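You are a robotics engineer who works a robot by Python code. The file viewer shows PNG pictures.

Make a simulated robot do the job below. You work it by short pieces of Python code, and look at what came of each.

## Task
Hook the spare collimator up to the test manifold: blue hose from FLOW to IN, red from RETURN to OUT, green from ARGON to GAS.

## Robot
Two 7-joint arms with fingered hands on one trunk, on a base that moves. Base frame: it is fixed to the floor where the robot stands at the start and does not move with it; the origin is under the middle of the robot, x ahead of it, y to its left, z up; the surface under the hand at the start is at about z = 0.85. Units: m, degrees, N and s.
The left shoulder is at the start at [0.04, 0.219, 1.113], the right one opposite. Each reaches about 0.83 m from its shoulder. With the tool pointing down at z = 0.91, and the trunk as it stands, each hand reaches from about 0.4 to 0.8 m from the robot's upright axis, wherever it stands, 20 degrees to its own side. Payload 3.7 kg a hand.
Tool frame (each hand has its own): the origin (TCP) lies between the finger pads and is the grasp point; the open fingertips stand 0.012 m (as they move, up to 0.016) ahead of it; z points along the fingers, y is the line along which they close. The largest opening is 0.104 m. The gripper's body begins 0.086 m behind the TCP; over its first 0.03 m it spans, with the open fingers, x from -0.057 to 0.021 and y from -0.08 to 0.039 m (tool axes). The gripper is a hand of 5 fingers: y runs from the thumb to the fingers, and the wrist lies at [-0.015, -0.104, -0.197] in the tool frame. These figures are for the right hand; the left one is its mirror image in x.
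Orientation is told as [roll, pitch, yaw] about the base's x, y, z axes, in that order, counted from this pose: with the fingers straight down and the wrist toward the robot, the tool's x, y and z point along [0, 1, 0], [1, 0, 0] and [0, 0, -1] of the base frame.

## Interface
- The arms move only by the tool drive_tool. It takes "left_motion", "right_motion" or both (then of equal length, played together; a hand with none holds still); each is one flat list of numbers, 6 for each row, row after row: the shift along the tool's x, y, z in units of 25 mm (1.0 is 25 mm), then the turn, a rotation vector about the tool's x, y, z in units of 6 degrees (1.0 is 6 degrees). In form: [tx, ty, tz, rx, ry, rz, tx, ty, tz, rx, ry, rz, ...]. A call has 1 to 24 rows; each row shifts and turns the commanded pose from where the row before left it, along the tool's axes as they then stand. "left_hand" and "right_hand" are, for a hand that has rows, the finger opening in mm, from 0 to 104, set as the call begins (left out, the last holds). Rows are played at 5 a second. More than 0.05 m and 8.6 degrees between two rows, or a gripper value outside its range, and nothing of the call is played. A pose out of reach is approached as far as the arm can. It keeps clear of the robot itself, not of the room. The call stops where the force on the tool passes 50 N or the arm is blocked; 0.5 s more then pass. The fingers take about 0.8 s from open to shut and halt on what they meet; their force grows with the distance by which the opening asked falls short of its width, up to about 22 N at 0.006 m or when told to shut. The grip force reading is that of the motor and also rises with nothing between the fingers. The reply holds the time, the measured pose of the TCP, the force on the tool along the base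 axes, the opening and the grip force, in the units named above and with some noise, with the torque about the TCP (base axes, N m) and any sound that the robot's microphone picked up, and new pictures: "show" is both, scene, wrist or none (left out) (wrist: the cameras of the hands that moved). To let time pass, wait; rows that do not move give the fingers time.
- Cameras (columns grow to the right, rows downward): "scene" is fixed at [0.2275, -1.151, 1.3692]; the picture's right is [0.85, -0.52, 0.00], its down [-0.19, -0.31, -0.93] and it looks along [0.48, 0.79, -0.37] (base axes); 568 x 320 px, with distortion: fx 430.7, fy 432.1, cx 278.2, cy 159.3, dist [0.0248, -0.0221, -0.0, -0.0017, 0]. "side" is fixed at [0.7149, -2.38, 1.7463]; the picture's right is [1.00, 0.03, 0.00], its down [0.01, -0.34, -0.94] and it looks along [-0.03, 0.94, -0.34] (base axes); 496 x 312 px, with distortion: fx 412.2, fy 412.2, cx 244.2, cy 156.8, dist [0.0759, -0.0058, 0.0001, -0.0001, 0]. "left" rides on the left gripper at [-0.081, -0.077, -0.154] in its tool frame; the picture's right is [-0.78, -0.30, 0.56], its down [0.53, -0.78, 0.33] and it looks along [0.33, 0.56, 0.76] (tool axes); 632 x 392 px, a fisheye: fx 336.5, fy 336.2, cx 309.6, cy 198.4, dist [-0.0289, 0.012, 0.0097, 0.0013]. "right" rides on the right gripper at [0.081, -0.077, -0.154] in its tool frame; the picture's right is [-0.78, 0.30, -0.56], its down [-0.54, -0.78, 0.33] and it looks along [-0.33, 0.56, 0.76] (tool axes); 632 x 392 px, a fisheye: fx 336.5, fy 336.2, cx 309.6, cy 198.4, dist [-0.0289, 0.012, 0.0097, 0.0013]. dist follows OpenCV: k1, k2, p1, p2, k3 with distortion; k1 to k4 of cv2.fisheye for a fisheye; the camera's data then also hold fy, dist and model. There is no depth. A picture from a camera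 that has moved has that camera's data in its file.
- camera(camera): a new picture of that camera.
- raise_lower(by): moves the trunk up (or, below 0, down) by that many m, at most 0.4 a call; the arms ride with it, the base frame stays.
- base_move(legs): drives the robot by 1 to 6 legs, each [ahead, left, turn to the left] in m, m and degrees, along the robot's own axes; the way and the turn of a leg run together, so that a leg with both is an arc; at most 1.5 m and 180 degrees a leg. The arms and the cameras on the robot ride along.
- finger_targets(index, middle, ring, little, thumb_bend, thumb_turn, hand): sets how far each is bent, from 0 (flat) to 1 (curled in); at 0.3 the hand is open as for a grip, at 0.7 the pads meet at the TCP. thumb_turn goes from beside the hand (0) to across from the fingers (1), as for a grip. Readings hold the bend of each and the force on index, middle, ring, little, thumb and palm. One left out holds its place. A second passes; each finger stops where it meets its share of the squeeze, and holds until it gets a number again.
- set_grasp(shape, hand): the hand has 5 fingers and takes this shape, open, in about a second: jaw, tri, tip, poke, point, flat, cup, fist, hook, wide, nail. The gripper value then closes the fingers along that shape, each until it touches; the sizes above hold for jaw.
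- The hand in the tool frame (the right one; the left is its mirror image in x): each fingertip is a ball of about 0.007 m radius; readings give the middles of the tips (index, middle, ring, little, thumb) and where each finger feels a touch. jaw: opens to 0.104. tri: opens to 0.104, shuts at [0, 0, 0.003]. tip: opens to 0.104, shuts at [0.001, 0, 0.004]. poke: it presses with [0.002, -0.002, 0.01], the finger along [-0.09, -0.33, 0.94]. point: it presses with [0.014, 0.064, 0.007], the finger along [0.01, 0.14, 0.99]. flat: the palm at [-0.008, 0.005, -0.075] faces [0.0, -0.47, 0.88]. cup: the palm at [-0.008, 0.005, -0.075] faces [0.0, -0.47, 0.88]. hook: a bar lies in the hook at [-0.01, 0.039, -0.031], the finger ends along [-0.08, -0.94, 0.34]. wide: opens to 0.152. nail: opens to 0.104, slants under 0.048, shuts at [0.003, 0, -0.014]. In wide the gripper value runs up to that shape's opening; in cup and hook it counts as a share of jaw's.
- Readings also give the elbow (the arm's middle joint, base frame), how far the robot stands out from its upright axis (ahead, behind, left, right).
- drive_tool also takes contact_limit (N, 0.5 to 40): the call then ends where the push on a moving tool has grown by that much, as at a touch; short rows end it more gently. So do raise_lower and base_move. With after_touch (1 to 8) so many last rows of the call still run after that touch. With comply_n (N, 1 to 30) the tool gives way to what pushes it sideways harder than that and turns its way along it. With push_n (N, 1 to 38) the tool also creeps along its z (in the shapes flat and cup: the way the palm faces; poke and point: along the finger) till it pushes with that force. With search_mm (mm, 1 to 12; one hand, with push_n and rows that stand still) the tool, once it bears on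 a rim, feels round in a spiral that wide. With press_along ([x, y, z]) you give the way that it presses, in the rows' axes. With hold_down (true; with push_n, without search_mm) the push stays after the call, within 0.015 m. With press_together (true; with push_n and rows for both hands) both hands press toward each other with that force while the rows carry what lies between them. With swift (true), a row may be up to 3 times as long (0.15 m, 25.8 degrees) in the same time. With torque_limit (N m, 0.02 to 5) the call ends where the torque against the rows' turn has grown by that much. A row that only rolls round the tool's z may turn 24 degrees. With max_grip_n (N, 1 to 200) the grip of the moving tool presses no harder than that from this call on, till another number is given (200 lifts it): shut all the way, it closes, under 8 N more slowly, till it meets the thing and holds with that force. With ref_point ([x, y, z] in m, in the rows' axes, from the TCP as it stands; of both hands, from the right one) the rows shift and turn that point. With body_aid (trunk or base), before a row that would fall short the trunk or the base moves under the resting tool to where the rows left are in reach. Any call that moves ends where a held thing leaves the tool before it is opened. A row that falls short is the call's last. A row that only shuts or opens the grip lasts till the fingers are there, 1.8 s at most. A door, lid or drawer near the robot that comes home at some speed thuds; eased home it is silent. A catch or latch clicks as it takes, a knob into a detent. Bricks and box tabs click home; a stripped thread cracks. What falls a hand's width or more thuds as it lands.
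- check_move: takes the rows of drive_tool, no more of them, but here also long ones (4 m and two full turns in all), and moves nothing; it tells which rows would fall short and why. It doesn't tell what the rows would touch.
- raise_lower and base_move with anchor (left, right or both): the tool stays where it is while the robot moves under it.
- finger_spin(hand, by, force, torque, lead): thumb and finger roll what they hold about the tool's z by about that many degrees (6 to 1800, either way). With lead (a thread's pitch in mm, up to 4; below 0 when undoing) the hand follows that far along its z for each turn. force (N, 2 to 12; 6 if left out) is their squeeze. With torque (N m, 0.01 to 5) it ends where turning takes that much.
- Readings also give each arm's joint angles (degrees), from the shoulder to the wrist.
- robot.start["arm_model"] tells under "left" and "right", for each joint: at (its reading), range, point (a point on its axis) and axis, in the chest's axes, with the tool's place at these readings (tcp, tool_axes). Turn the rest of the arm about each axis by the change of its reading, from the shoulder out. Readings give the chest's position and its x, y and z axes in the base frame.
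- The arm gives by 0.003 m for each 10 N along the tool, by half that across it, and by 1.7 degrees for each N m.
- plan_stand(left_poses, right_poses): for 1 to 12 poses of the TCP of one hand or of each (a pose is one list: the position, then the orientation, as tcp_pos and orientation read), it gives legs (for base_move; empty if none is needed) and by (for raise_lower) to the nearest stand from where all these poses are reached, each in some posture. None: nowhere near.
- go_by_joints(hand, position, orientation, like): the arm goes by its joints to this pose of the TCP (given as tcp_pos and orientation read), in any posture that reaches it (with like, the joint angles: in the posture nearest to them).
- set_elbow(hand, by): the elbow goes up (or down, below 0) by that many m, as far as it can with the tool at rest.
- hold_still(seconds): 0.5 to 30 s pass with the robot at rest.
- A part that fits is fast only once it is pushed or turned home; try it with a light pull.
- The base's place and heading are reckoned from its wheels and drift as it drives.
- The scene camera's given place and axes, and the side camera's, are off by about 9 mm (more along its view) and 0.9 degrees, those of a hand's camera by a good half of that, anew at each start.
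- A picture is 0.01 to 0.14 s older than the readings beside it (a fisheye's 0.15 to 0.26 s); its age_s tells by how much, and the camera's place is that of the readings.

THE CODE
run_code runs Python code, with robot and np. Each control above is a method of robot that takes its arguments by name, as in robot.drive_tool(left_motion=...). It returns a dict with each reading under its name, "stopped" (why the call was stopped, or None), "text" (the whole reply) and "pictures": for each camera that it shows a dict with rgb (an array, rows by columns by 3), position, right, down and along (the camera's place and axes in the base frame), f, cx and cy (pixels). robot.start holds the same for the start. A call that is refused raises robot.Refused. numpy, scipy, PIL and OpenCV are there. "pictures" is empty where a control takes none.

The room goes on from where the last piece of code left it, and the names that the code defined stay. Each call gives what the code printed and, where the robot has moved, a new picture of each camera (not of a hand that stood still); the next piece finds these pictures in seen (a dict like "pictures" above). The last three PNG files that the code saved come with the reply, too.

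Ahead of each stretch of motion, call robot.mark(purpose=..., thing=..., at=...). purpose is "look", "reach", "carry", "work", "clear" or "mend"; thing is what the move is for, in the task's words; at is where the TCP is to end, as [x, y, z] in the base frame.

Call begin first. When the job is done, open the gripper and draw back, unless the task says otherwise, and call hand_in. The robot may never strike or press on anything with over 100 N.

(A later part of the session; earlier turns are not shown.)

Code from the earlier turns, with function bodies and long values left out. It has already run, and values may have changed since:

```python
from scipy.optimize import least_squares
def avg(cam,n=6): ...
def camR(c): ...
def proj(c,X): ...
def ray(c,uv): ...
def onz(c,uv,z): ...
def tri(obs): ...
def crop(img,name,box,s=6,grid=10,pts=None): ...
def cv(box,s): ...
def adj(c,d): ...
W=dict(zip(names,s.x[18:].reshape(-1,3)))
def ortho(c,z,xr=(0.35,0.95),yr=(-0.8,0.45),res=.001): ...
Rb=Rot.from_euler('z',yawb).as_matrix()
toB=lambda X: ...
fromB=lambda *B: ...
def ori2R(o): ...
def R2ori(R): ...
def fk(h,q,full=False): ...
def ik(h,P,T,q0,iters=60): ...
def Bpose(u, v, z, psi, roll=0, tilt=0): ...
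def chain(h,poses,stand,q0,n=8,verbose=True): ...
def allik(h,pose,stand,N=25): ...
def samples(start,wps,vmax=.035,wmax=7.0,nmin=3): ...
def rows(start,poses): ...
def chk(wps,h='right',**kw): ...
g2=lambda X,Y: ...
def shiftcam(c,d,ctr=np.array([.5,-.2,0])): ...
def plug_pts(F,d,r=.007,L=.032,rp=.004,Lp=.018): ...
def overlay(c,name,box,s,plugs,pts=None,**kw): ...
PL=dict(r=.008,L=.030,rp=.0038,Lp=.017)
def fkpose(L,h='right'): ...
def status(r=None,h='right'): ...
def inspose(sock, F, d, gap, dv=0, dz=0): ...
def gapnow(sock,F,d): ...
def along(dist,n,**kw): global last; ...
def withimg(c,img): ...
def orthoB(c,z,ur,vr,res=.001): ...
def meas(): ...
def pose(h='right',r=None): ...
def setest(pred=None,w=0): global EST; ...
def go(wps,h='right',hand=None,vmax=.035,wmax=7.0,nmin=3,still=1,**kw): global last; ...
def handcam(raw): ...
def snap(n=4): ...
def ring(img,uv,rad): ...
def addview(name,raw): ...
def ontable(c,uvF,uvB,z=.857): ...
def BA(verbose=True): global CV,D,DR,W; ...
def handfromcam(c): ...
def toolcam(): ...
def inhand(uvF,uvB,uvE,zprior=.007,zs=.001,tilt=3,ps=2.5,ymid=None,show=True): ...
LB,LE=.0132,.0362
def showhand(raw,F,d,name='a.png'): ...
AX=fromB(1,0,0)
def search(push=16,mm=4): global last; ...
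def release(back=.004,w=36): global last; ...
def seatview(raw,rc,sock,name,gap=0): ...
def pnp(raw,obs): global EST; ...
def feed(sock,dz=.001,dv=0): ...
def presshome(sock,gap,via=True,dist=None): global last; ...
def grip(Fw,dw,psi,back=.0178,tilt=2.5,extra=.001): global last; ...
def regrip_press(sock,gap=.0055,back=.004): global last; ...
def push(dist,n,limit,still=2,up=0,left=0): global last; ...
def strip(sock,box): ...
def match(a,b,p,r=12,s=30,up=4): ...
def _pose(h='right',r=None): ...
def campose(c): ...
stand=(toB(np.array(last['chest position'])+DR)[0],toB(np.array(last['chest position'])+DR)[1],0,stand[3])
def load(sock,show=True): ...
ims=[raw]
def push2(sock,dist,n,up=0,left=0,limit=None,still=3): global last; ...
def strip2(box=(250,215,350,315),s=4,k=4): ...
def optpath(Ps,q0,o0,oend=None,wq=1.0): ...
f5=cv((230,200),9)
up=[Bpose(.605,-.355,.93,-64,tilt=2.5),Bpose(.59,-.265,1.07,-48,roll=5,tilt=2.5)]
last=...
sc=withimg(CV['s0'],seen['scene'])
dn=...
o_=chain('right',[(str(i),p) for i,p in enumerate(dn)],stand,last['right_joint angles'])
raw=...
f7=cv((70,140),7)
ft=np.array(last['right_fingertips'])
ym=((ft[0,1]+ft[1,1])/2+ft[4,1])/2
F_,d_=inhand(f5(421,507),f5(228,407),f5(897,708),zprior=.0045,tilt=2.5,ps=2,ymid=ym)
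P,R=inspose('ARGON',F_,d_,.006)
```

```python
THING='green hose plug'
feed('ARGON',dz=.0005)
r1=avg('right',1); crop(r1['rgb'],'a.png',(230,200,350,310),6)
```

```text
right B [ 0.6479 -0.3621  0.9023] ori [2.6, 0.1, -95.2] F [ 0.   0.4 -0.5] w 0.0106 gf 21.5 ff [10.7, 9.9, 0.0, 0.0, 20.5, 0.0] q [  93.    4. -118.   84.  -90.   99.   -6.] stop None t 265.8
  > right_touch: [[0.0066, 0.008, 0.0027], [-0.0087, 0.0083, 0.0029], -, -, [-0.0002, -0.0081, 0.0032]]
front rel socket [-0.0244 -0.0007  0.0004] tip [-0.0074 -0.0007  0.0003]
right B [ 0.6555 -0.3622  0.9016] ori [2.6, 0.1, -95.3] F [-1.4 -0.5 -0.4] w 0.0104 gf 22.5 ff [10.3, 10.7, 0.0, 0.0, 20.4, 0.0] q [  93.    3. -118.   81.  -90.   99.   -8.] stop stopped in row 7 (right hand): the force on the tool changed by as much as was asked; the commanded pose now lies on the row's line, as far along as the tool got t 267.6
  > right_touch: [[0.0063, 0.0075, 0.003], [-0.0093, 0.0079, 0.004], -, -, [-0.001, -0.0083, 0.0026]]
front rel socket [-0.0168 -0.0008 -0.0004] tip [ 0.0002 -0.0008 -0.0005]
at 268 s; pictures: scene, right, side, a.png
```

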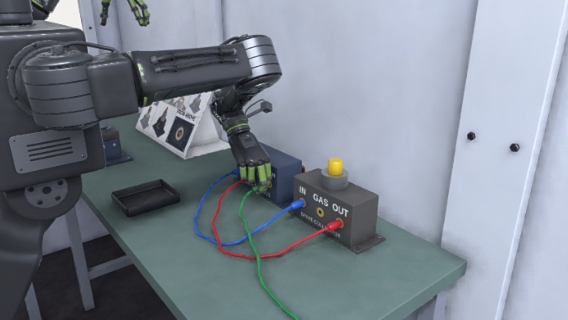

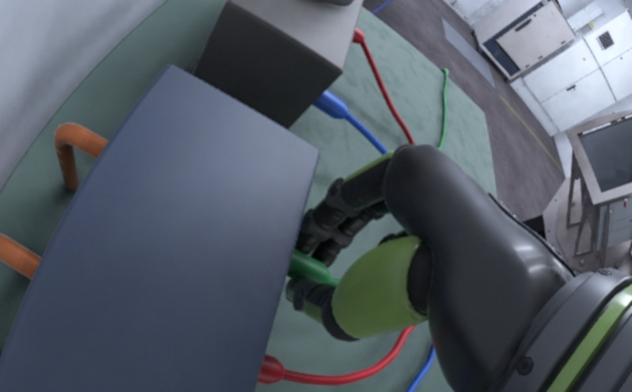

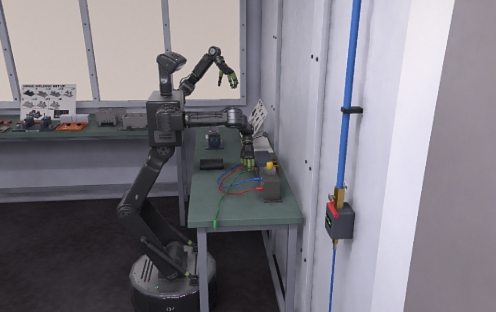

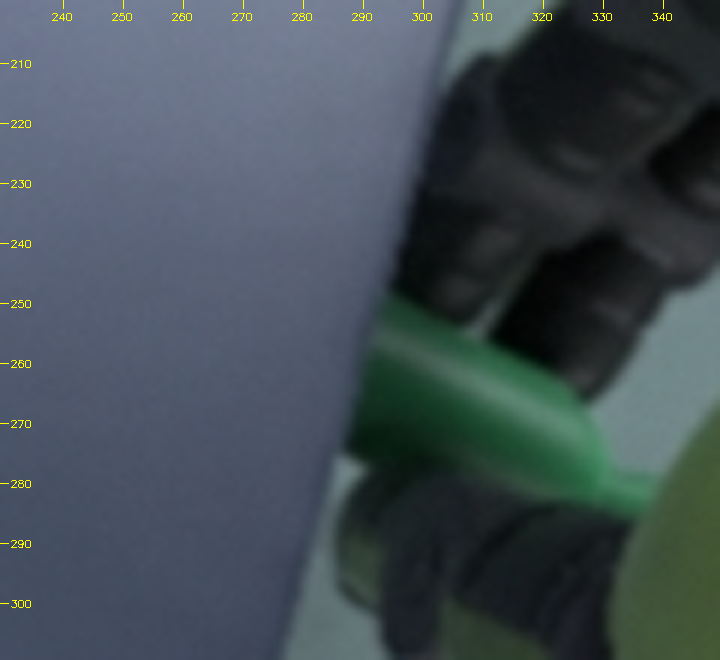

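```python
search(11); gapnow('ARGON',F_,d_)
r1=avg('right',1); crop(r1['rgb'],'a.png',(230,200,350,310),6)
```

```text
right B [ 0.6689 -0.3604  0.9025] ori [2.1, -0.2, -95.2] F [-3.2 -0.7  0.5] w 0.0103 gf 22.3 ff [9.9, 10.5, 0.0, 0.1, 19.4, 0.1] q [  92.    2. -118.   77.  -90.   99.  -11.] stop stopped in row 3 (right hand): it sank and bears again, or is held from two sides; the commanded pose is now the measured one t 273.2
  > right_touch: [[0.0073, 0.0073, 0.0032], [-0.0102, 0.0075, 0.0029], -, -, [-0.0016, -0.0084, 0.0032]]
  > the right tool went since the first touch: [0.0114, 0.0019, 0.0014]
[-4.37, -1.44, 0.31] [-0.0408 -0.0057  0.01  ] [[0.0071, 0.0111, 0.0028], [-0.0087, 0.0128, 0.0042], [-0.0248, -0.0054, -0.0662], [-0.037, -0.0051, -0.0697], [-0.0015, -0.0131, 0.0031]]
front rel socket [-0.0034  0.001   0.0003] tip [0.0136 0.001  0.0001]
at 273 s; pictures: scene, right, side, a.png
```

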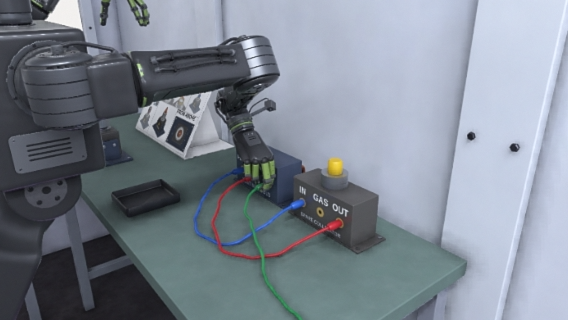

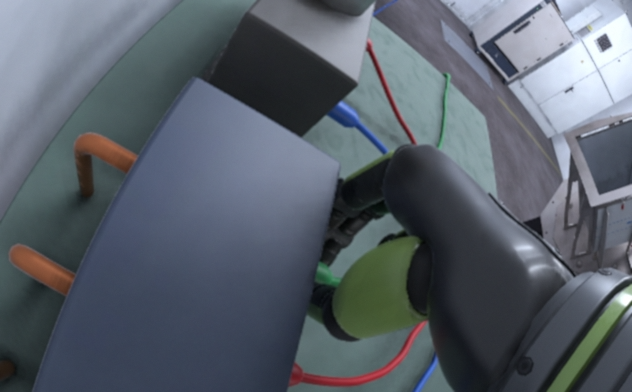

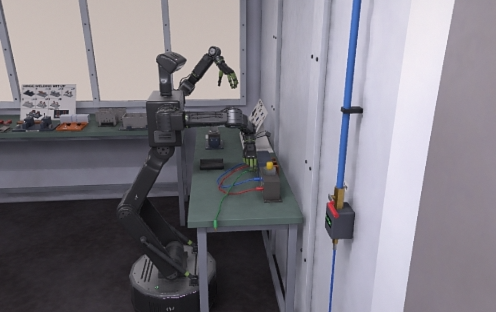

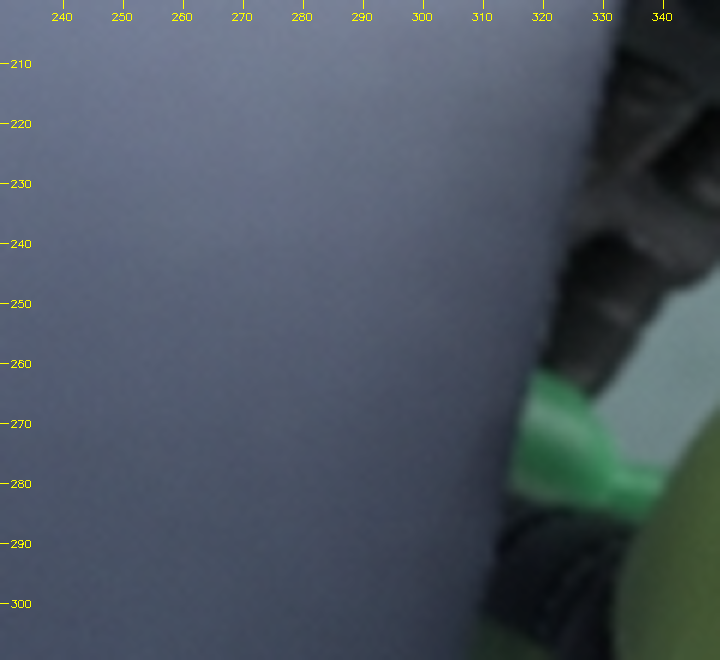

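```python
def conepress(sock,gap,v0,first=True):
    global last,ims
    u0=.6912-gap-.034
    robot.mark(purpose='work',thing=THING+': push it home in '+sock,at=[float(x) for x in fromB(.658,v0,.9015)])
    release(.003,32)
    go([Bpose(u0,v0,.9015,-90,tilt=2.5)],vmax=.008,still=1)
    raw,rc=snap(2); ims=[raw]
    overlay(rc,'b.png',(240,210,350,320),6,[(W[sock]-gap*AX,AX)],proj(rc,[W[sock]-(gap+.0355)*AX]),**PL)
conepress('ARGON',.005,-.3612)
```

```text
right B [ 0.6669 -0.3607  0.902 ] ori [2.3, -0.1, -95.2] F [ 1.  -0.7 -0.4] w 0.0317 gf 0.1 ff [0.1, 0.0, 0.0, 0.1, 0.0, 0.0] q [  92.    2. -118.   77.  -90.   99.  -10.] stop None t 274.2
right B [ 0.6521 -0.3609  0.9026] ori [2.3, -0.0, -89.9] F [ 0.1 -0.2 -0.7] w 0.0323 gf 0.1 ff [0.0, 0.0, 0.0, 0.0, 0.0, 0.1] q [  94.    4. -119.   84.  -92.   98.  -10.] stop None t 275.4
at 275 s; pictures: scene, right, side, b.png
```

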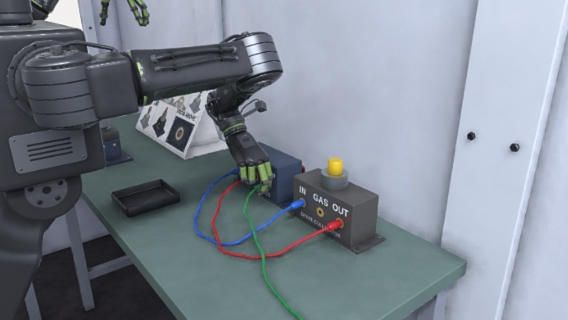

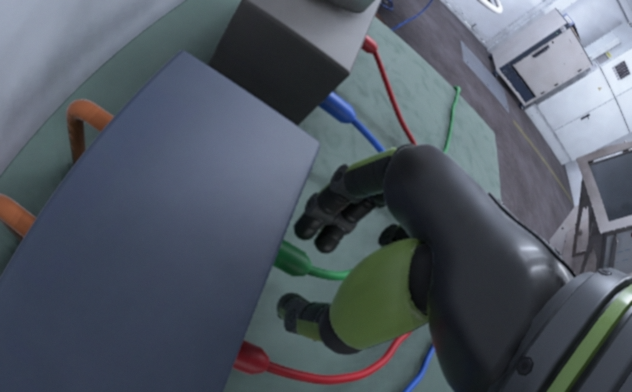

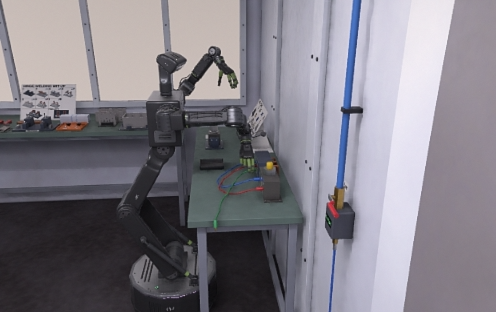

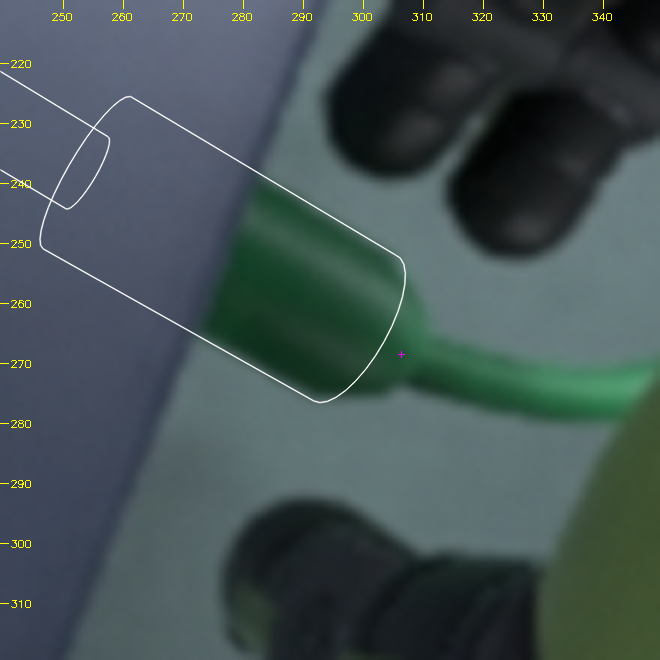

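```python
last=robot.drive_tool(right_motion=[0.]*18,right_hand=0); setest(); status(); load('ARGON')
ims.append(avg('right',1))
F,M=push2('ARGON',.020,7,left=.0003,limit=28,still=2)
strip2()
```

```text
right B [ 0.6517 -0.3605  0.9034] ori [2.2, -0.1, -89.9] F [-2.1 -0.4  0.7] w 0.005 gf 21.8 ff [8.9, 0.1, 0.1, 0.0, 13.6, 0.1] q [  93.    4. -119.   84.  -92.   98.  -10.] stop None t 279.0
  > right_touch: [[0.0092, 0.0068, 0.0033], -, -, -, [0.0019, -0.0072, 0.0033]]
F [-0.6 -0.8  0.5] Mtcp [-0.03  0.    0.05] Msock [-0.02  0.02  0.08] tips [[8.5, 10.9, 3.1], [-7.5, 5.1, 5.2], [-0.5, -10.6, 3.3]]
right B [ 0.6592 -0.3604  0.9031] ori [1.2, -0.0, -89.7] F [-28.1  -1.2   5.1] w 0.0033 gf 21.8 ff [11.9, 0.7, 0.1, 0.0, 21.6, 0.0] q [  93.    3. -119.   80.  -92.   98.  -14.] stop None t 281.1
  > right_touch: [[0.0082, 0.0072, 0.0028], [-0.0026, 0.0043, 0.0045], -, -, [0.0005, -0.0072, 0.0021]]
F [-27.6  -1.    5.1] Mtcp [0.02 0.12 0.03] Msock [0.03 0.16 0.1 ] tips [[7.9, 12.0, 3.9], [-9.1, 5.3, 4.8], [-1.9, -10.5, 3.3]]
at 281 s; pictures: scene, right, left, side, a.png
```

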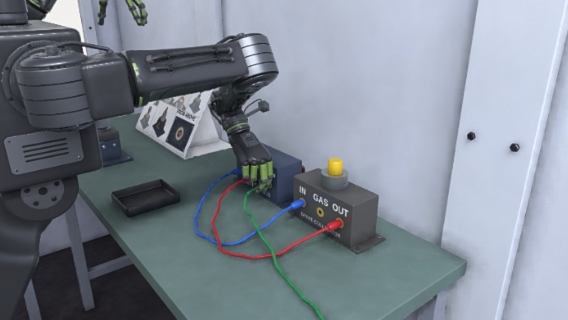

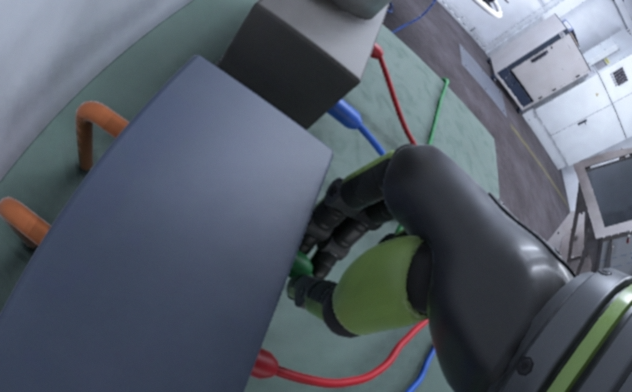

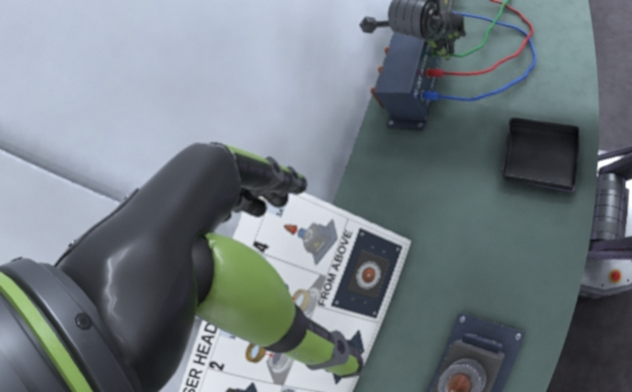

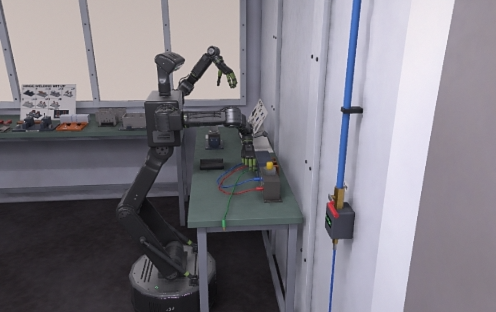

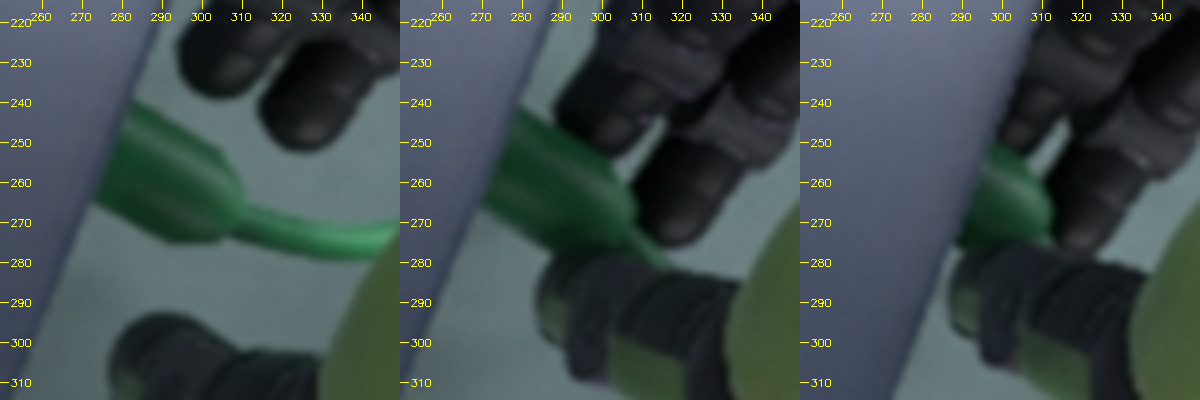

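```python
raw,rc=snap(3)
overlay(rc,'b.png',(260,220,350,310),9,[(W['ARGON'],AX)],proj(rc,[W['ARGON']-.0355*AX,fromB(.6912,-.3617,.95),fromB(.6912,-.3717,.95),fromB(.6912,-.3517,.95)]),**PL)
sd=avg('side',4); crop(sd['rgb'],'a.png',(180,150,310,260),9)
print(toB(onz(rc,(447,79),.853)))
```

```text
[ 0.4926 -0.8233  0.853 ]
at 281 s; pictures: b.png, a.png
```

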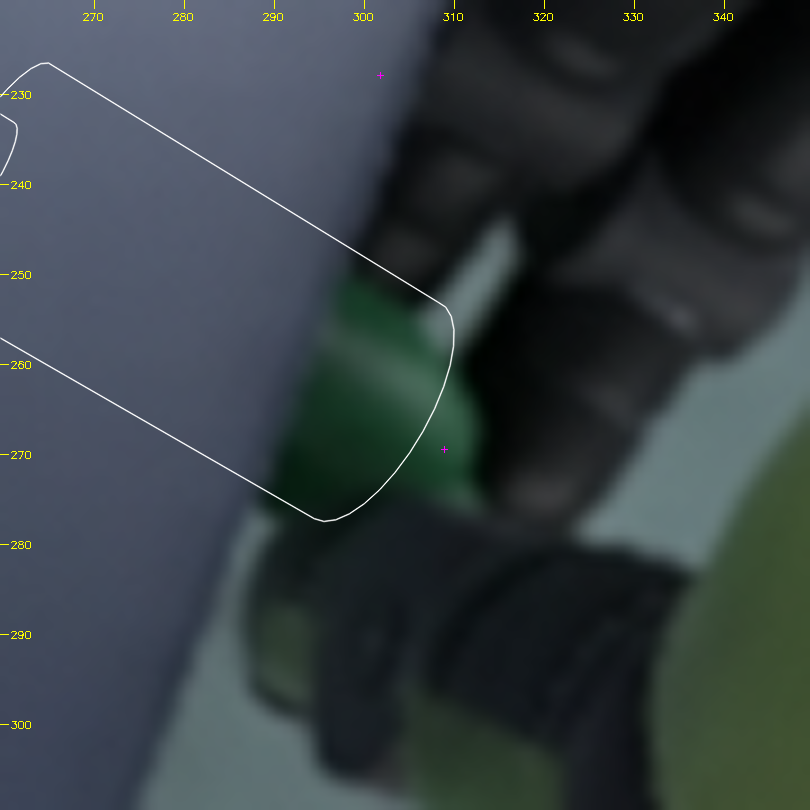

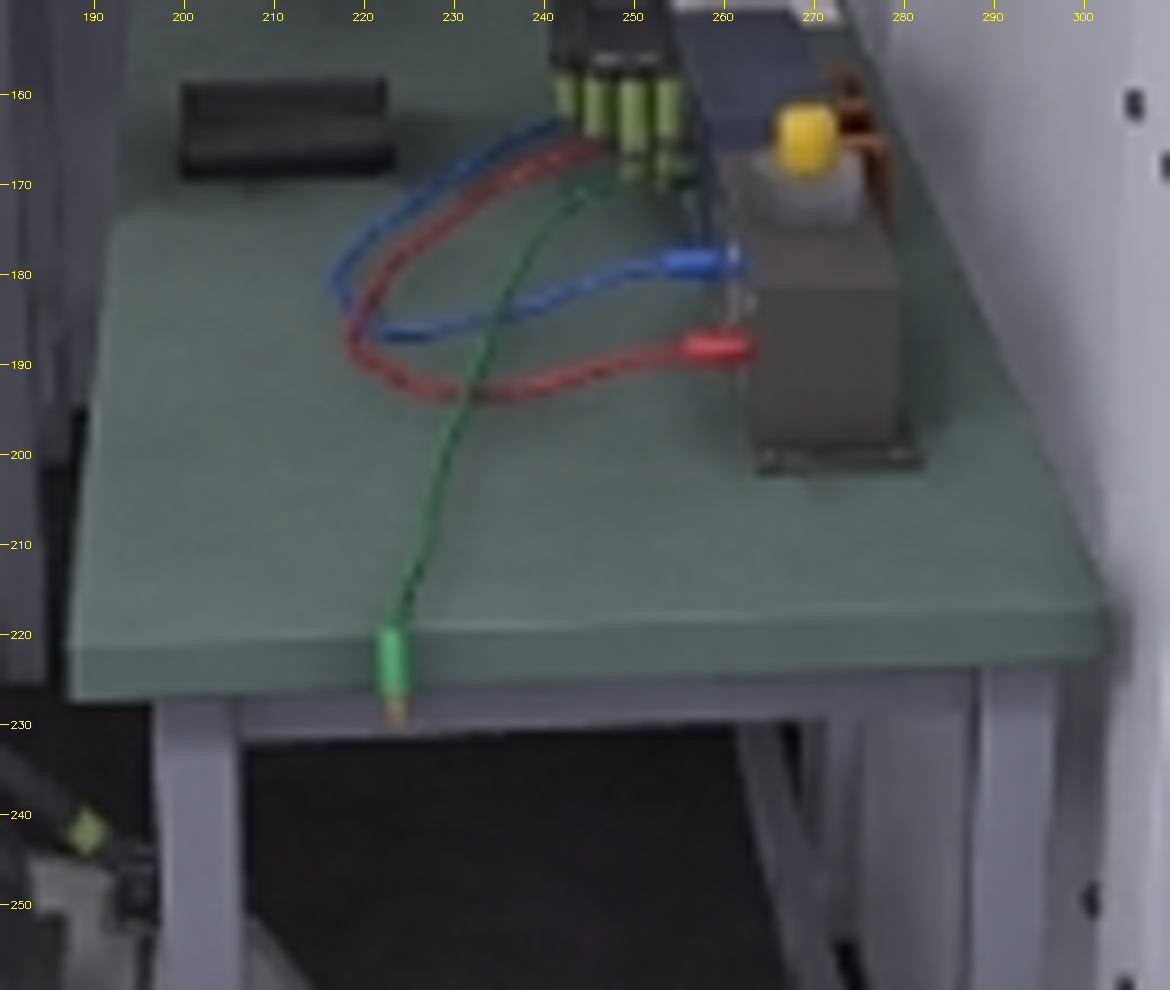

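```python
robot.mark(purpose='clear',thing='green hose plug in ARGON',at=[float(x) for x in fromB(.6,-.39,.96)])
P,R=pose(); t=R.T@(-AX*.007+fromB(0,0,.0007))/.025
last=robot.drive_tool(right_motion=[float(x) for x in list(t)+[0,0,0]]*2); setest(); status()
last=robot.drive_tool(right_motion=[0.]*6,right_hand=34); setest(); status()
go([Bpose(.645,-.362,.93,-90,tilt=2.5),Bpose(.6,-.39,.96,-93,tilt=2.5)],vmax=.022,still=2)
raw,rc=snap(4); seatview(raw,rc,'ARGON','a.png')
p=proj(rc,fromB(.495,-.81,.853))[0].astype(int); print(p)
crop(raw['rgb'],'b.png',(p[0]-40,max(0,p[1]-30),p[0]+40,p[1]+50),10)
sd=avg('side',6); crop(sd['rgb'],'c.png',(200,195,260,240),16)
```

```text
right B [ 0.6574 -0.3609  0.903 ] ori [1.9, 0.1, -89.9] F [-8.  -0.6  1.3] w 0.0027 gf 22.0 ff [10.0, 0.1, 0.1, 0.0, 16.3, 0.1] q [  93.    4. -119.   82.  -92.   98.  -12.] stop None t 281.9
  > right_touch: [[0.0079, 0.0065, 0.0025], -, -, -, [0.0006, -0.007, 0.003]]
right B [ 0.6574 -0.3609  0.9031] ori [1.9, 0.0, -89.9] F [-0.1  0.  -0.6] w 0.0355 gf 0.1 ff [0.0, 0.0, 0.1, 0.0, 0.1, 0.1] q [  93.    4. -119.   83.  -92.   98.  -12.] stop None t 284.4
right B [ 0.6004 -0.3896  0.9599] ori [3.3, 0.2, -93.0] F [-0.5 -1.2 -0.4] w 0.0353 gf 0.0 ff [0.0, 0.0, 0.0, 0.1, 0.0, 0.0] q [ 101.   12. -115.  103.  -87.  102.    2.] stop None t 286.2
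[392  74]
at 286 s; pictures: scene, right, left, side, a.png, b.png, c.png
```

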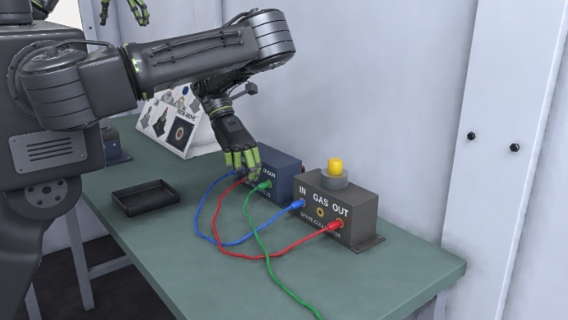

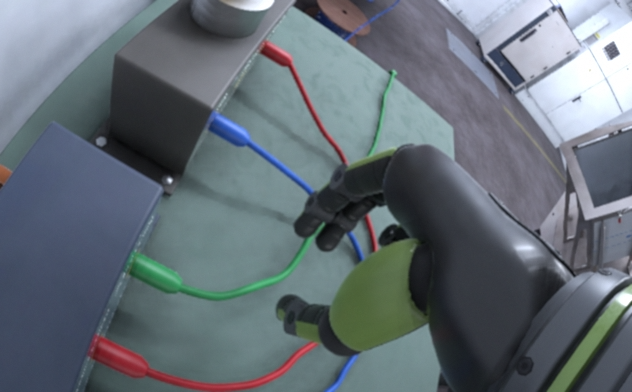

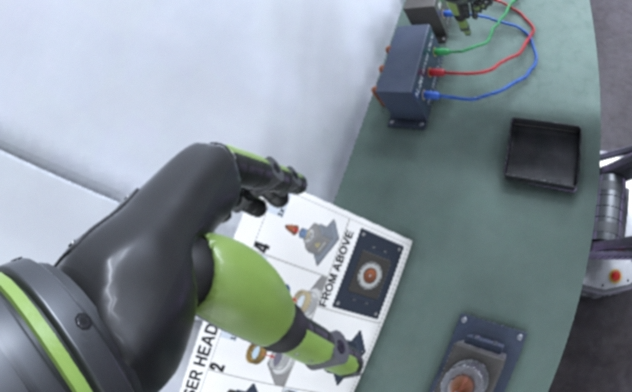

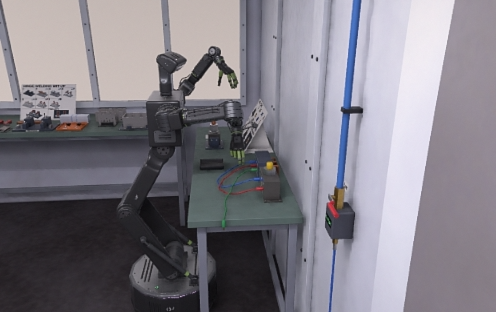

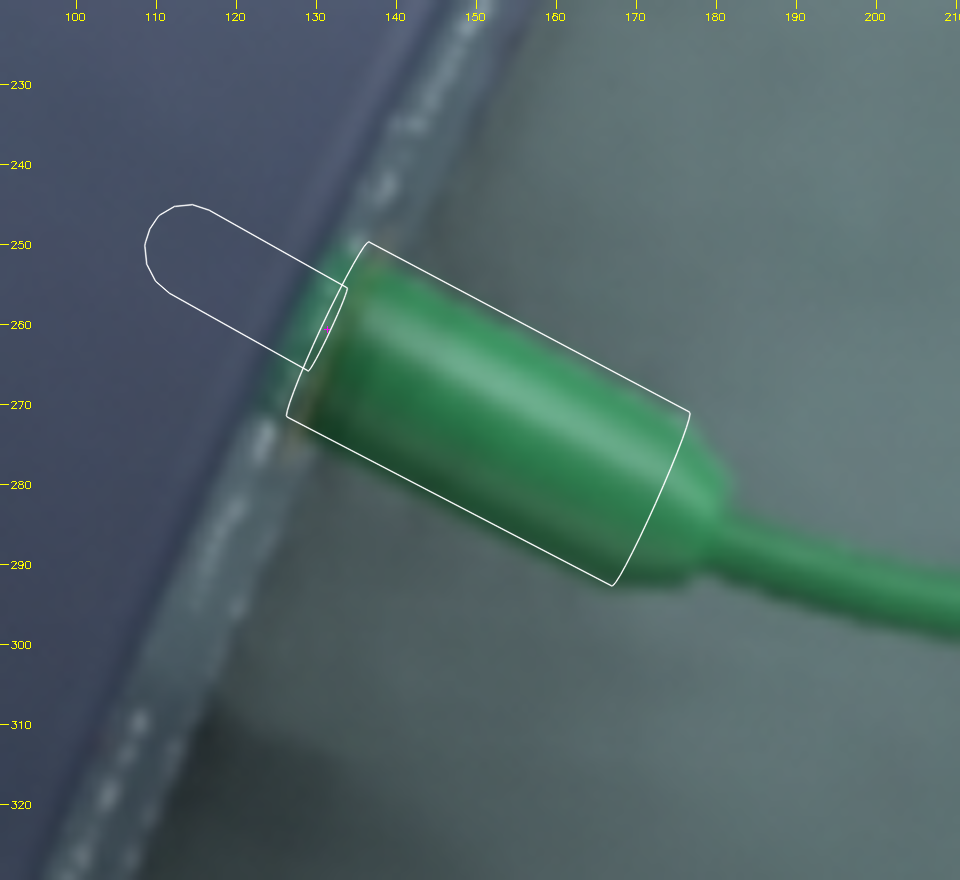

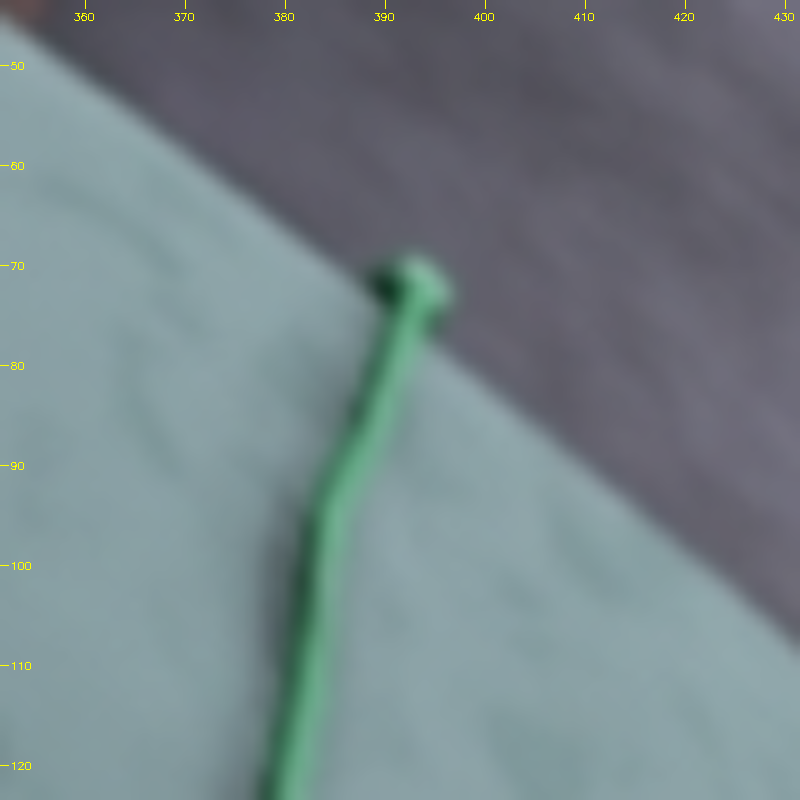

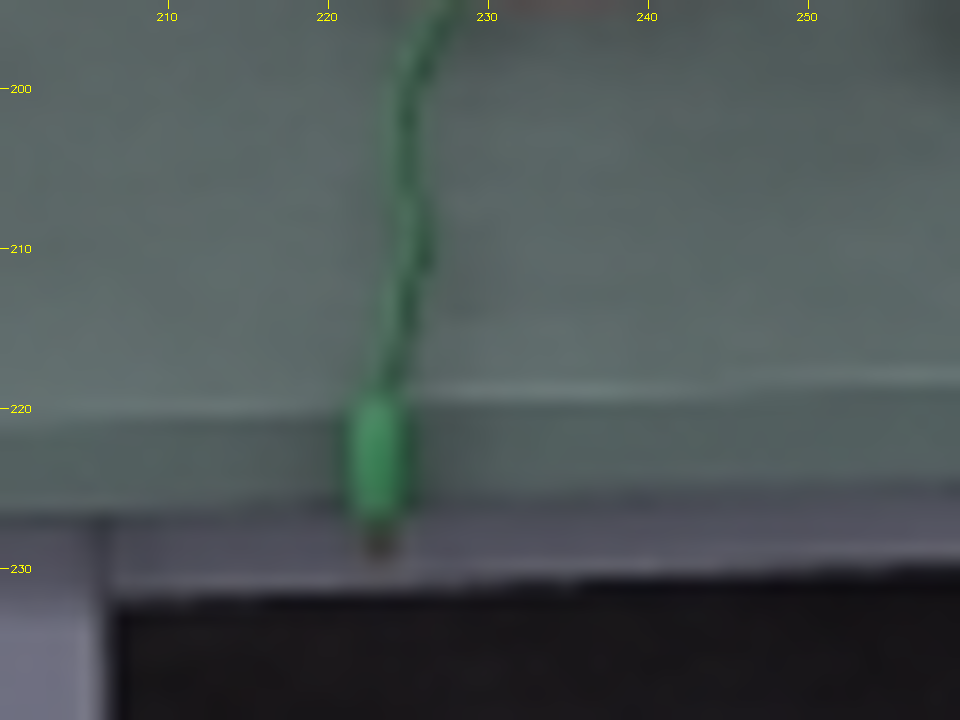

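```python
rawA,rcA=raw,rc; sdA=sd
print(toB(onz(rc,(393.5,72),.86)),toB(onz(rc,(384.5,94),.853)),toB(onz(rc,(360,49.5),.85)),toB(onz(rc,(430,106.5),.85)))
hov=Bpose(.54,-.76,.95,-170,tilt=0)
for tl,rl in [(0,0),(-20,0),(-40,0),(0,-10)]:
    print('tilt',tl,'roll',rl)
    chain('right',[('m',Bpose(.6,-.6,.98,-125)),('hov',hov),('g',Bpose(.497,-.80,.862,-184,tilt=tl,roll=rl)),('in',Bpose(.53,-.70,.862,-180,tilt=2.5))],stand,last['right_joint angles'])
```

```text
[ 0.4989 -0.8054  0.86  ] [ 0.5049 -0.7419  0.853 ] [ 0.5646 -0.8149  0.85  ] [ 0.4009 -0.8118  0.85  ]
tilt 0 roll 0
right m [ 107.   44. -122.  102.  -83.  105.   -2.] err 0.000 worst 0.000 elbow [ 0.47 -0.71  1.28] wrist [ 0.65 -0.51  1.18]
right hov [ 106.   66. -127.   87.  -78.  105.    6.] err 0.000 worst 0.000 elbow [ 0.37 -0.79  1.25] wrist [ 0.64 -0.73  1.15]
right g [  95.   70. -130.   79.  -75.   92.    7.] err 0.000 worst 0.000 elbow [ 0.36 -0.79  1.22] wrist [ 0.6  -0.79  1.06]
right in [  94.   59. -128.   88.  -72.   90.   23.] err 0.000 worst 0.000 elbow [ 0.41 -0.77  1.22] wrist [ 0.63 -0.68  1.06]
tilt -20 roll 0
right m [ 107.   44. -122.  102.  -83.  105.   -2.] err 0.000 worst 0.000 elbow [ 0.47 -0.71  1.28] wrist [ 0.65 -0.51  1.18]
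right hov [ 106.   66. -127.   87.  -78.  105.    6.] err 0.000 worst 0.000 elbow [ 0.37 -0.79  1.25] wrist [ 0.64 -0.73  1.15]
right g [  89.   70. -127.   64.  -60.   96.  -17.] err 0.000 worst 0.000 elbow [ 0.36 -0.79  1.21] wrist [ 0.6  -0.86  1.05]
right in [  95.   59. -130.   88.  -72.   90.   23.] err 0.000 worst 0.000 elbow [ 0.41 -0.77  1.23] wrist [ 0.63 -0.68  1.06]
tilt -40 roll 0
right m [ 107.   44. -122.  102.  -83.  105.   -2.] err 0.000 worst 0.000 elbow [ 0.47 -0.71  1.28] wrist [ 0.65 -0.51  1.18]
right hov [ 106.   66. -127.   87.  -78.  105.    6.] err 0.000 worst 0.000 elbow [ 0.37 -0.79  1.25] wrist [ 0.64 -0.73  1.15]
right g [  76.   62. -124.   39.  -44.  108.  -43.] err 0.000 worst 0.000 elbow [ 0.39 -0.77  1.17] wrist [ 0.59 -0.92  1.02]
right in [  96.   58. -132.   88.  -71.   89.   23.] err 0.000 worst 0.000 elbow [ 0.41 -0.76  1.23] wrist [ 0.63 -0.68  1.06]
tilt 0 roll -10
right m [ 107.   44. -122.  102.  -83.  105.   -2.] err 0.000 worst 0.000 elbow [ 0.47 -0.71  1.28] wrist [ 0.65 -0.51  1.18]
right hov [ 106.   66. -127.   87.  -78.  105.    6.] err 0.000 worst 0.000 elbow [ 0.37 -0.79  1.25] wrist [ 0.64 -0.73  1.15]
right g [  90.   62. -130.   67.  -69.  100.    3.] err 0.000 worst 0.000 elbow [ 0.4  -0.77  1.21] wrist [ 0.63 -0.79  1.04]
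right in [  94.   59. -128.   88.  -72.   90.   23.] err 0.000 worst 0.000 elbow [ 0.41 -0.77  1.22] wrist [ 0.63 -0.68  1.06]
at 286 s; pictures: none, as the robot has not moved
```

```python
wp=[Bpose(.59,-.6,.98,-122,tilt=0),Bpose(.535,-.79,.93,-160,tilt=-8)]
chk(wp)
robot.mark(purpose='reach',thing='green hose, free plug at the bench edge',at=[float(x) for x in fromB(.498,-.82,.855)])
go(wp,vmax=.032,still=2)
raw,rc=snap(6)
p=proj(rc,fromB(.498,-.815,.853))[0].astype(int); print(p)
crop(raw['rgb'],'a.png',(p[0]-60,max(0,p[1]-55),p[0]+60,p[1]+55),9)
```

```text
14 rows
every row is in reach
right fingertips at the last pose, as now bent (base frame): [[0.596, -0.751, 0.925], [0.589, -0.736, 0.927], [0.614, -0.715, 0.989], [0.61, -0.704, 0.997], [0.637, -0.722, 0.927]]
right B [ 0.5351 -0.7894  0.9288] ori [-8.0, -0.4, -160.1] F [ 0.2 -0.6 -0.1] w 0.0353 gf 0.2 ff [0.1, 0.0, 0.0, 0.1, 0.1, 0.1] q [ 104.   67. -130.   81.  -80.  103.  -13.] stop None t 290.5
[250 221]
at 291 s; pictures: scene, right, side, a.png
```

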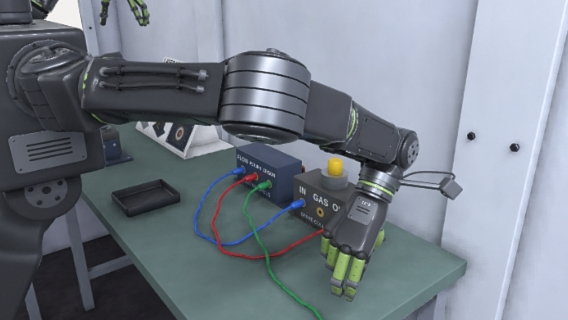

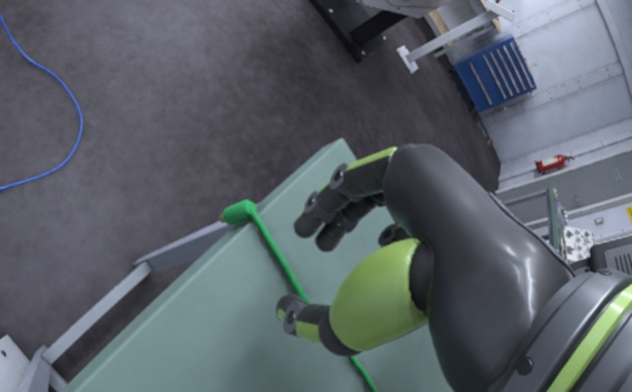

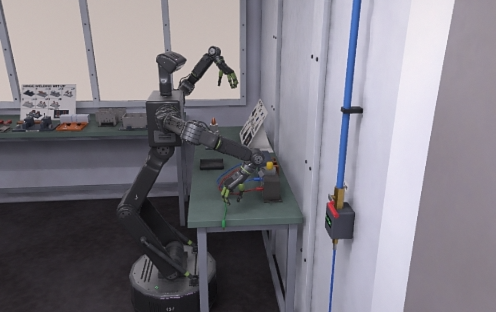

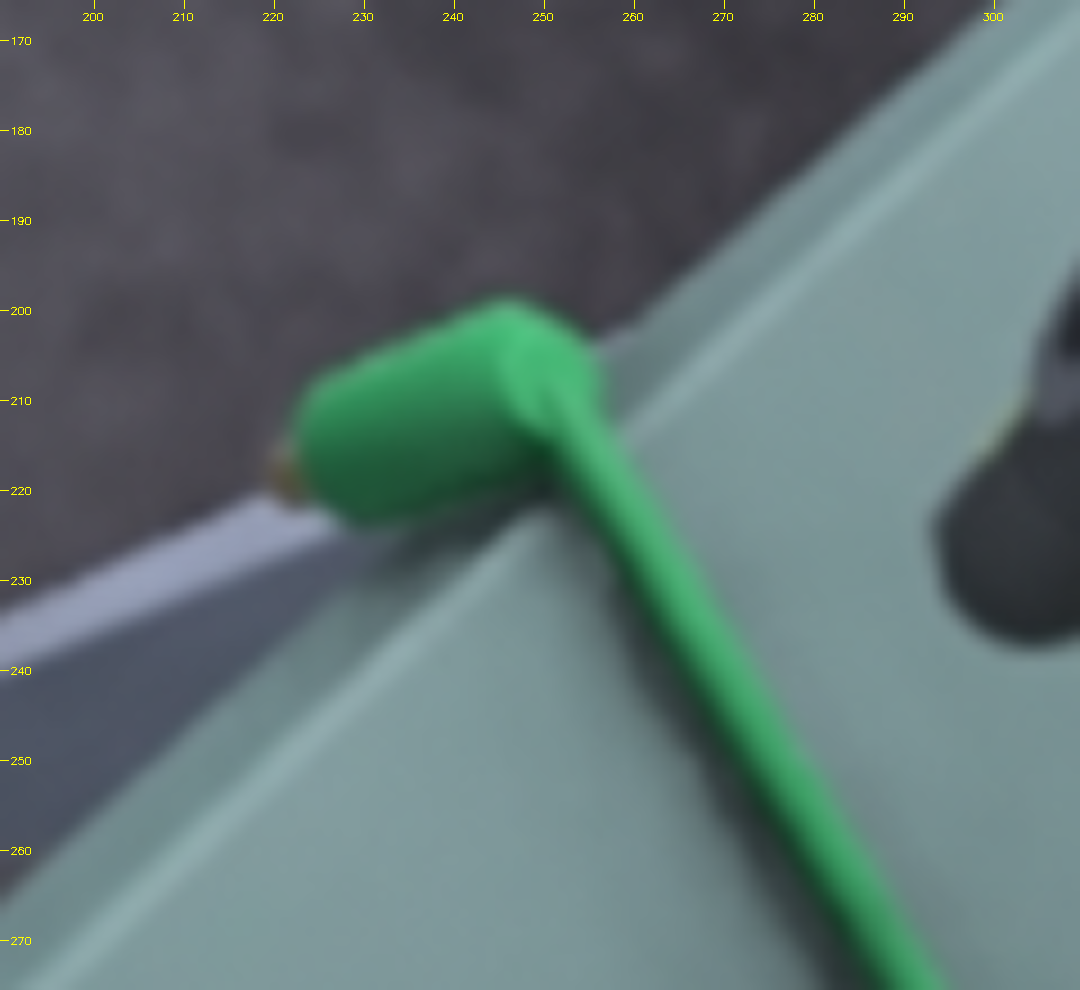

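```python
fa=cv((190,166),9)
def tri2(obs):
    s=least_squares(lambda X:np.concatenate([proj(c,X)[0]-uv for c,uv in obs]),fromB(.5,-.81,.85),x_scale=.001); return s.x,np.round(s.fun,1)
E,r=tri2([(rc,fa(548,378)),(rcA,(393.3,72.3))]); print('exit',toB(E),r)
def f(p):
    d=Rb@np.array([p[0],p[1],-1]); d/=np.linalg.norm(d)
    return np.r_[proj(rc,E+LE*d)[0]-fa(357,447),proj(rc,E+(LE+LB)*d)[0]-fa(300,473)]
s=least_squares(f,[0,-.1]); dH=Rb@np.array([*s.x,-1]); dH/=np.linalg.norm(dH); print(toB(dH),np.round(s.fun,1))
for q in [(20,985),(500,540),(700,380),(1070,25)]: print('edge',toB(onz(rc,fa(*q),.85)))
for q in [(620,500),(760,735),(915,985)]: print('cable',toB(onz(rc,fa(*q),.8525)))
print('cable far',toB(onz(rc,(360,368),.8525)))
overlay(rc,'a.png',(190,166,310,276),9,[(E+LE*dH,dH)],proj(rc,[E]),**PL)
print(last['right_fingertips'],last['right_bend'])
```

```text
exit [ 0.4903 -0.8231  0.8513] [-0.5  0.4  1.4  0.2]
[-0.0527 -0.0286 -0.9982] [ 0.1  0.3 -0.1 -0.2]
edge [ 0.5629 -0.8152  0.85  ]
edge [ 0.5029 -0.815   0.85  ]
edge [ 0.4752 -0.8133  0.85  ]
edge [ 0.408  -0.8145  0.85  ]
cable [ 0.492  -0.8108  0.8525]
cable [ 0.4948 -0.7864  0.8525]
cable [ 0.4979 -0.759   0.8525]
cable far [ 0.5038 -0.6368  0.8525]
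[[0.0085, 0.024, 0.0037], [-0.0071, 0.0242, 0.0041], [-0.0249, -0.0069, -0.0562], [-0.0369, -0.0082, -0.0629], [0.0001, -0.0253, 0.0034]] [0.57, 0.57, 0.95, 0.96, 0.56, 1.0]
at 291 s; pictures: a.png
```

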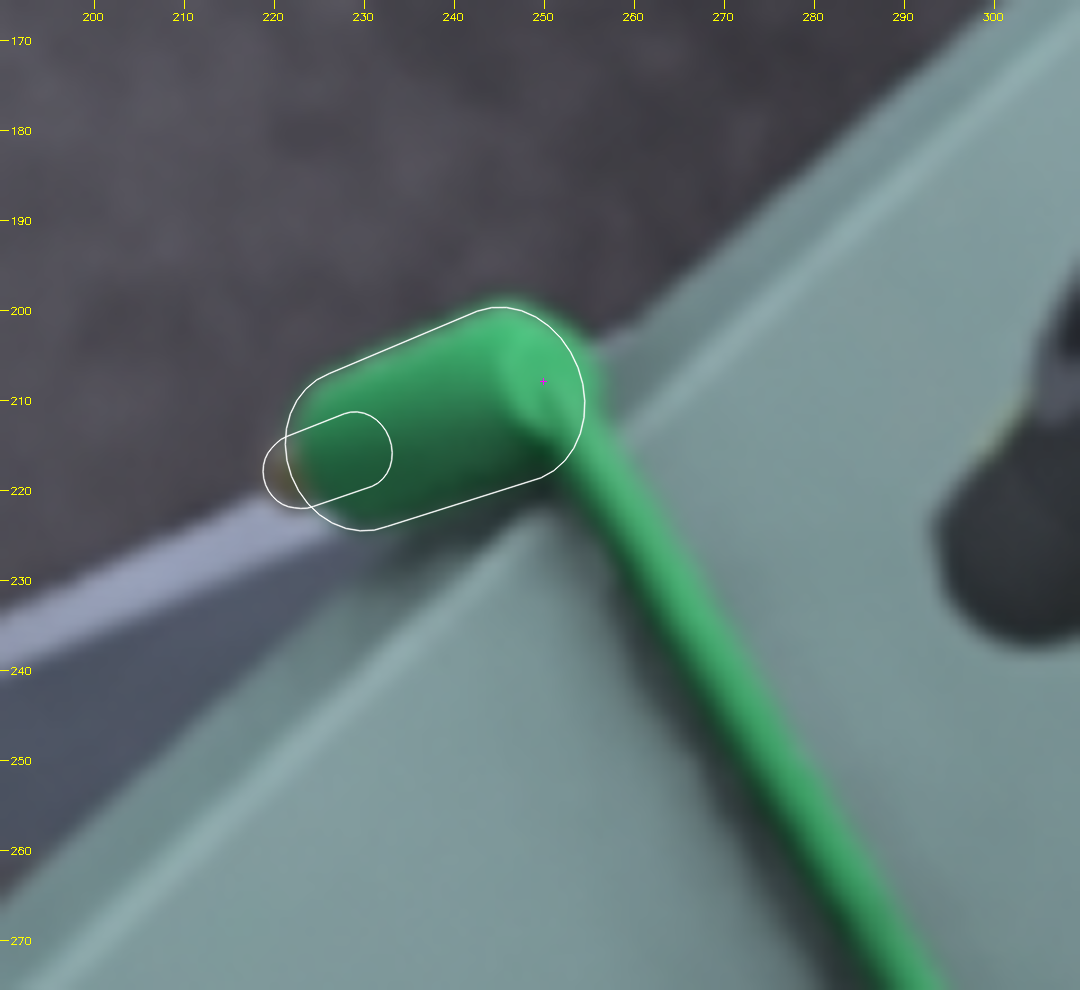

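```python
robot.mark(purpose='mend',thing='green hose, free plug hanging over the bench edge: pinch it',at=[float(x) for x in fromB(.49,-.817,.84)])
last=robot.finger_targets(hand='right',index=.58,middle=.03,thumb_bend=.58,thumb_turn=.94); setest(); status()
print(last['right_fingertips'],last['right_bend'])
print(last['text'])
```

```text
right B [ 0.5352 -0.789   0.9282] ori [-8.0, -0.4, -160.1] F [0.1 1.3 0.1] w 0.0355 gf 0.0 ff [0.0, 0.0, 0.1, 0.1, 0.0, 0.0] q [ 104.   67. -130.   81.  -80.  103.  -13.] stop None t 291.8
[[0.0057, 0.0243, 0.0042], [-0.0109, 0.0657, 0.0018], [-0.0249, -0.0069, -0.0562], [-0.0369, -0.0082, -0.0629], [0.0082, -0.0261, 0.0029]] [0.57, 0.26, 0.95, 0.96, 0.56, 0.96]
time_s: 291.8
left_tcp_pos: [0.5234, 0.1875, 1.2704]
left_orientation: [0.0, -0.2, -38.8]
left_wrist_force: [0.0, 0.1, -0.2]
left_mean force: [-0.14, -0.21, 0.07]
left_wrist_torque: [0.01, 0.0, 0.0]
left_grip_width: 0.104
left_gripper_force: 0.0
left_shape: jaw
left_bend: [0.3, 0.3, 0.3, 0.3, 0.3, 0.97]
left_finger forces: [0.0, 0.0, 0.0, 0.0, 0.0, 0.0]
left_fingertips: [[-0.006, 0.0579, 0.0031], [0.0105, 0.0587, 0.0038], [0.0273, 0.0593, -0.0002], [0.0429, 0.0569, -0.0192], [0.0004, -0.0588, 0.0022]]
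left_joint angles: [92.0, 82.7, -42.3, 94.2, 114.0, -105.5, -20.1]
left_elbow: [0.2567, 0.2721, 1.2455]
right_tcp_pos: [0.6161, -0.7321, 0.9279]
right_orientation: [-8.0, -0.4, -153.9]
right_wrist_force: [0.0, 1.3, 0.1]
right_mean force: [-0.07, -0.05, 0.08]
right_wrist_torque: [-0.01, -0.01, 0.0]
right_grip_width: 0.0355
right_gripper_force: 0.0
right_shape: fingers
right_bend: [0.57, 0.26, 0.95, 0.96, 0.56, 0.96]
right_finger forces: [0.0, 0.0, 0.1, 0.1, 0.0, 0.0]
right_fingertips: [[0.0057, 0.0243, 0.0042], [-0.0109, 0.0657, 0.0018], [-0.0249, -0.0069, -0.0562], [-0.0369, -0.0082, -0.0629], [0.0082, -0.0261, 0.0029]]
right_joint angles: [103.7, 66.9, -129.5, 80.8, -79.5, 102.7, -12.9]
right_elbow: [0.4548, -0.749, 1.2472]
trunk travel left (down, up): [-0.463, 0.008]
robot x, y, heading: [0.222, -0.264, 5.9]
stands out: [0.501, 0.294, 0.59, 0.572]
chest position: [0.2244, -0.2665, 1.227]
chest axes: [[0.9944, 0.1057, -0.0015], [-0.1057, 0.9944, 0.0], [0.0014, 0.0002, 1.0]]
at 292 s; pictures: scene, side
```

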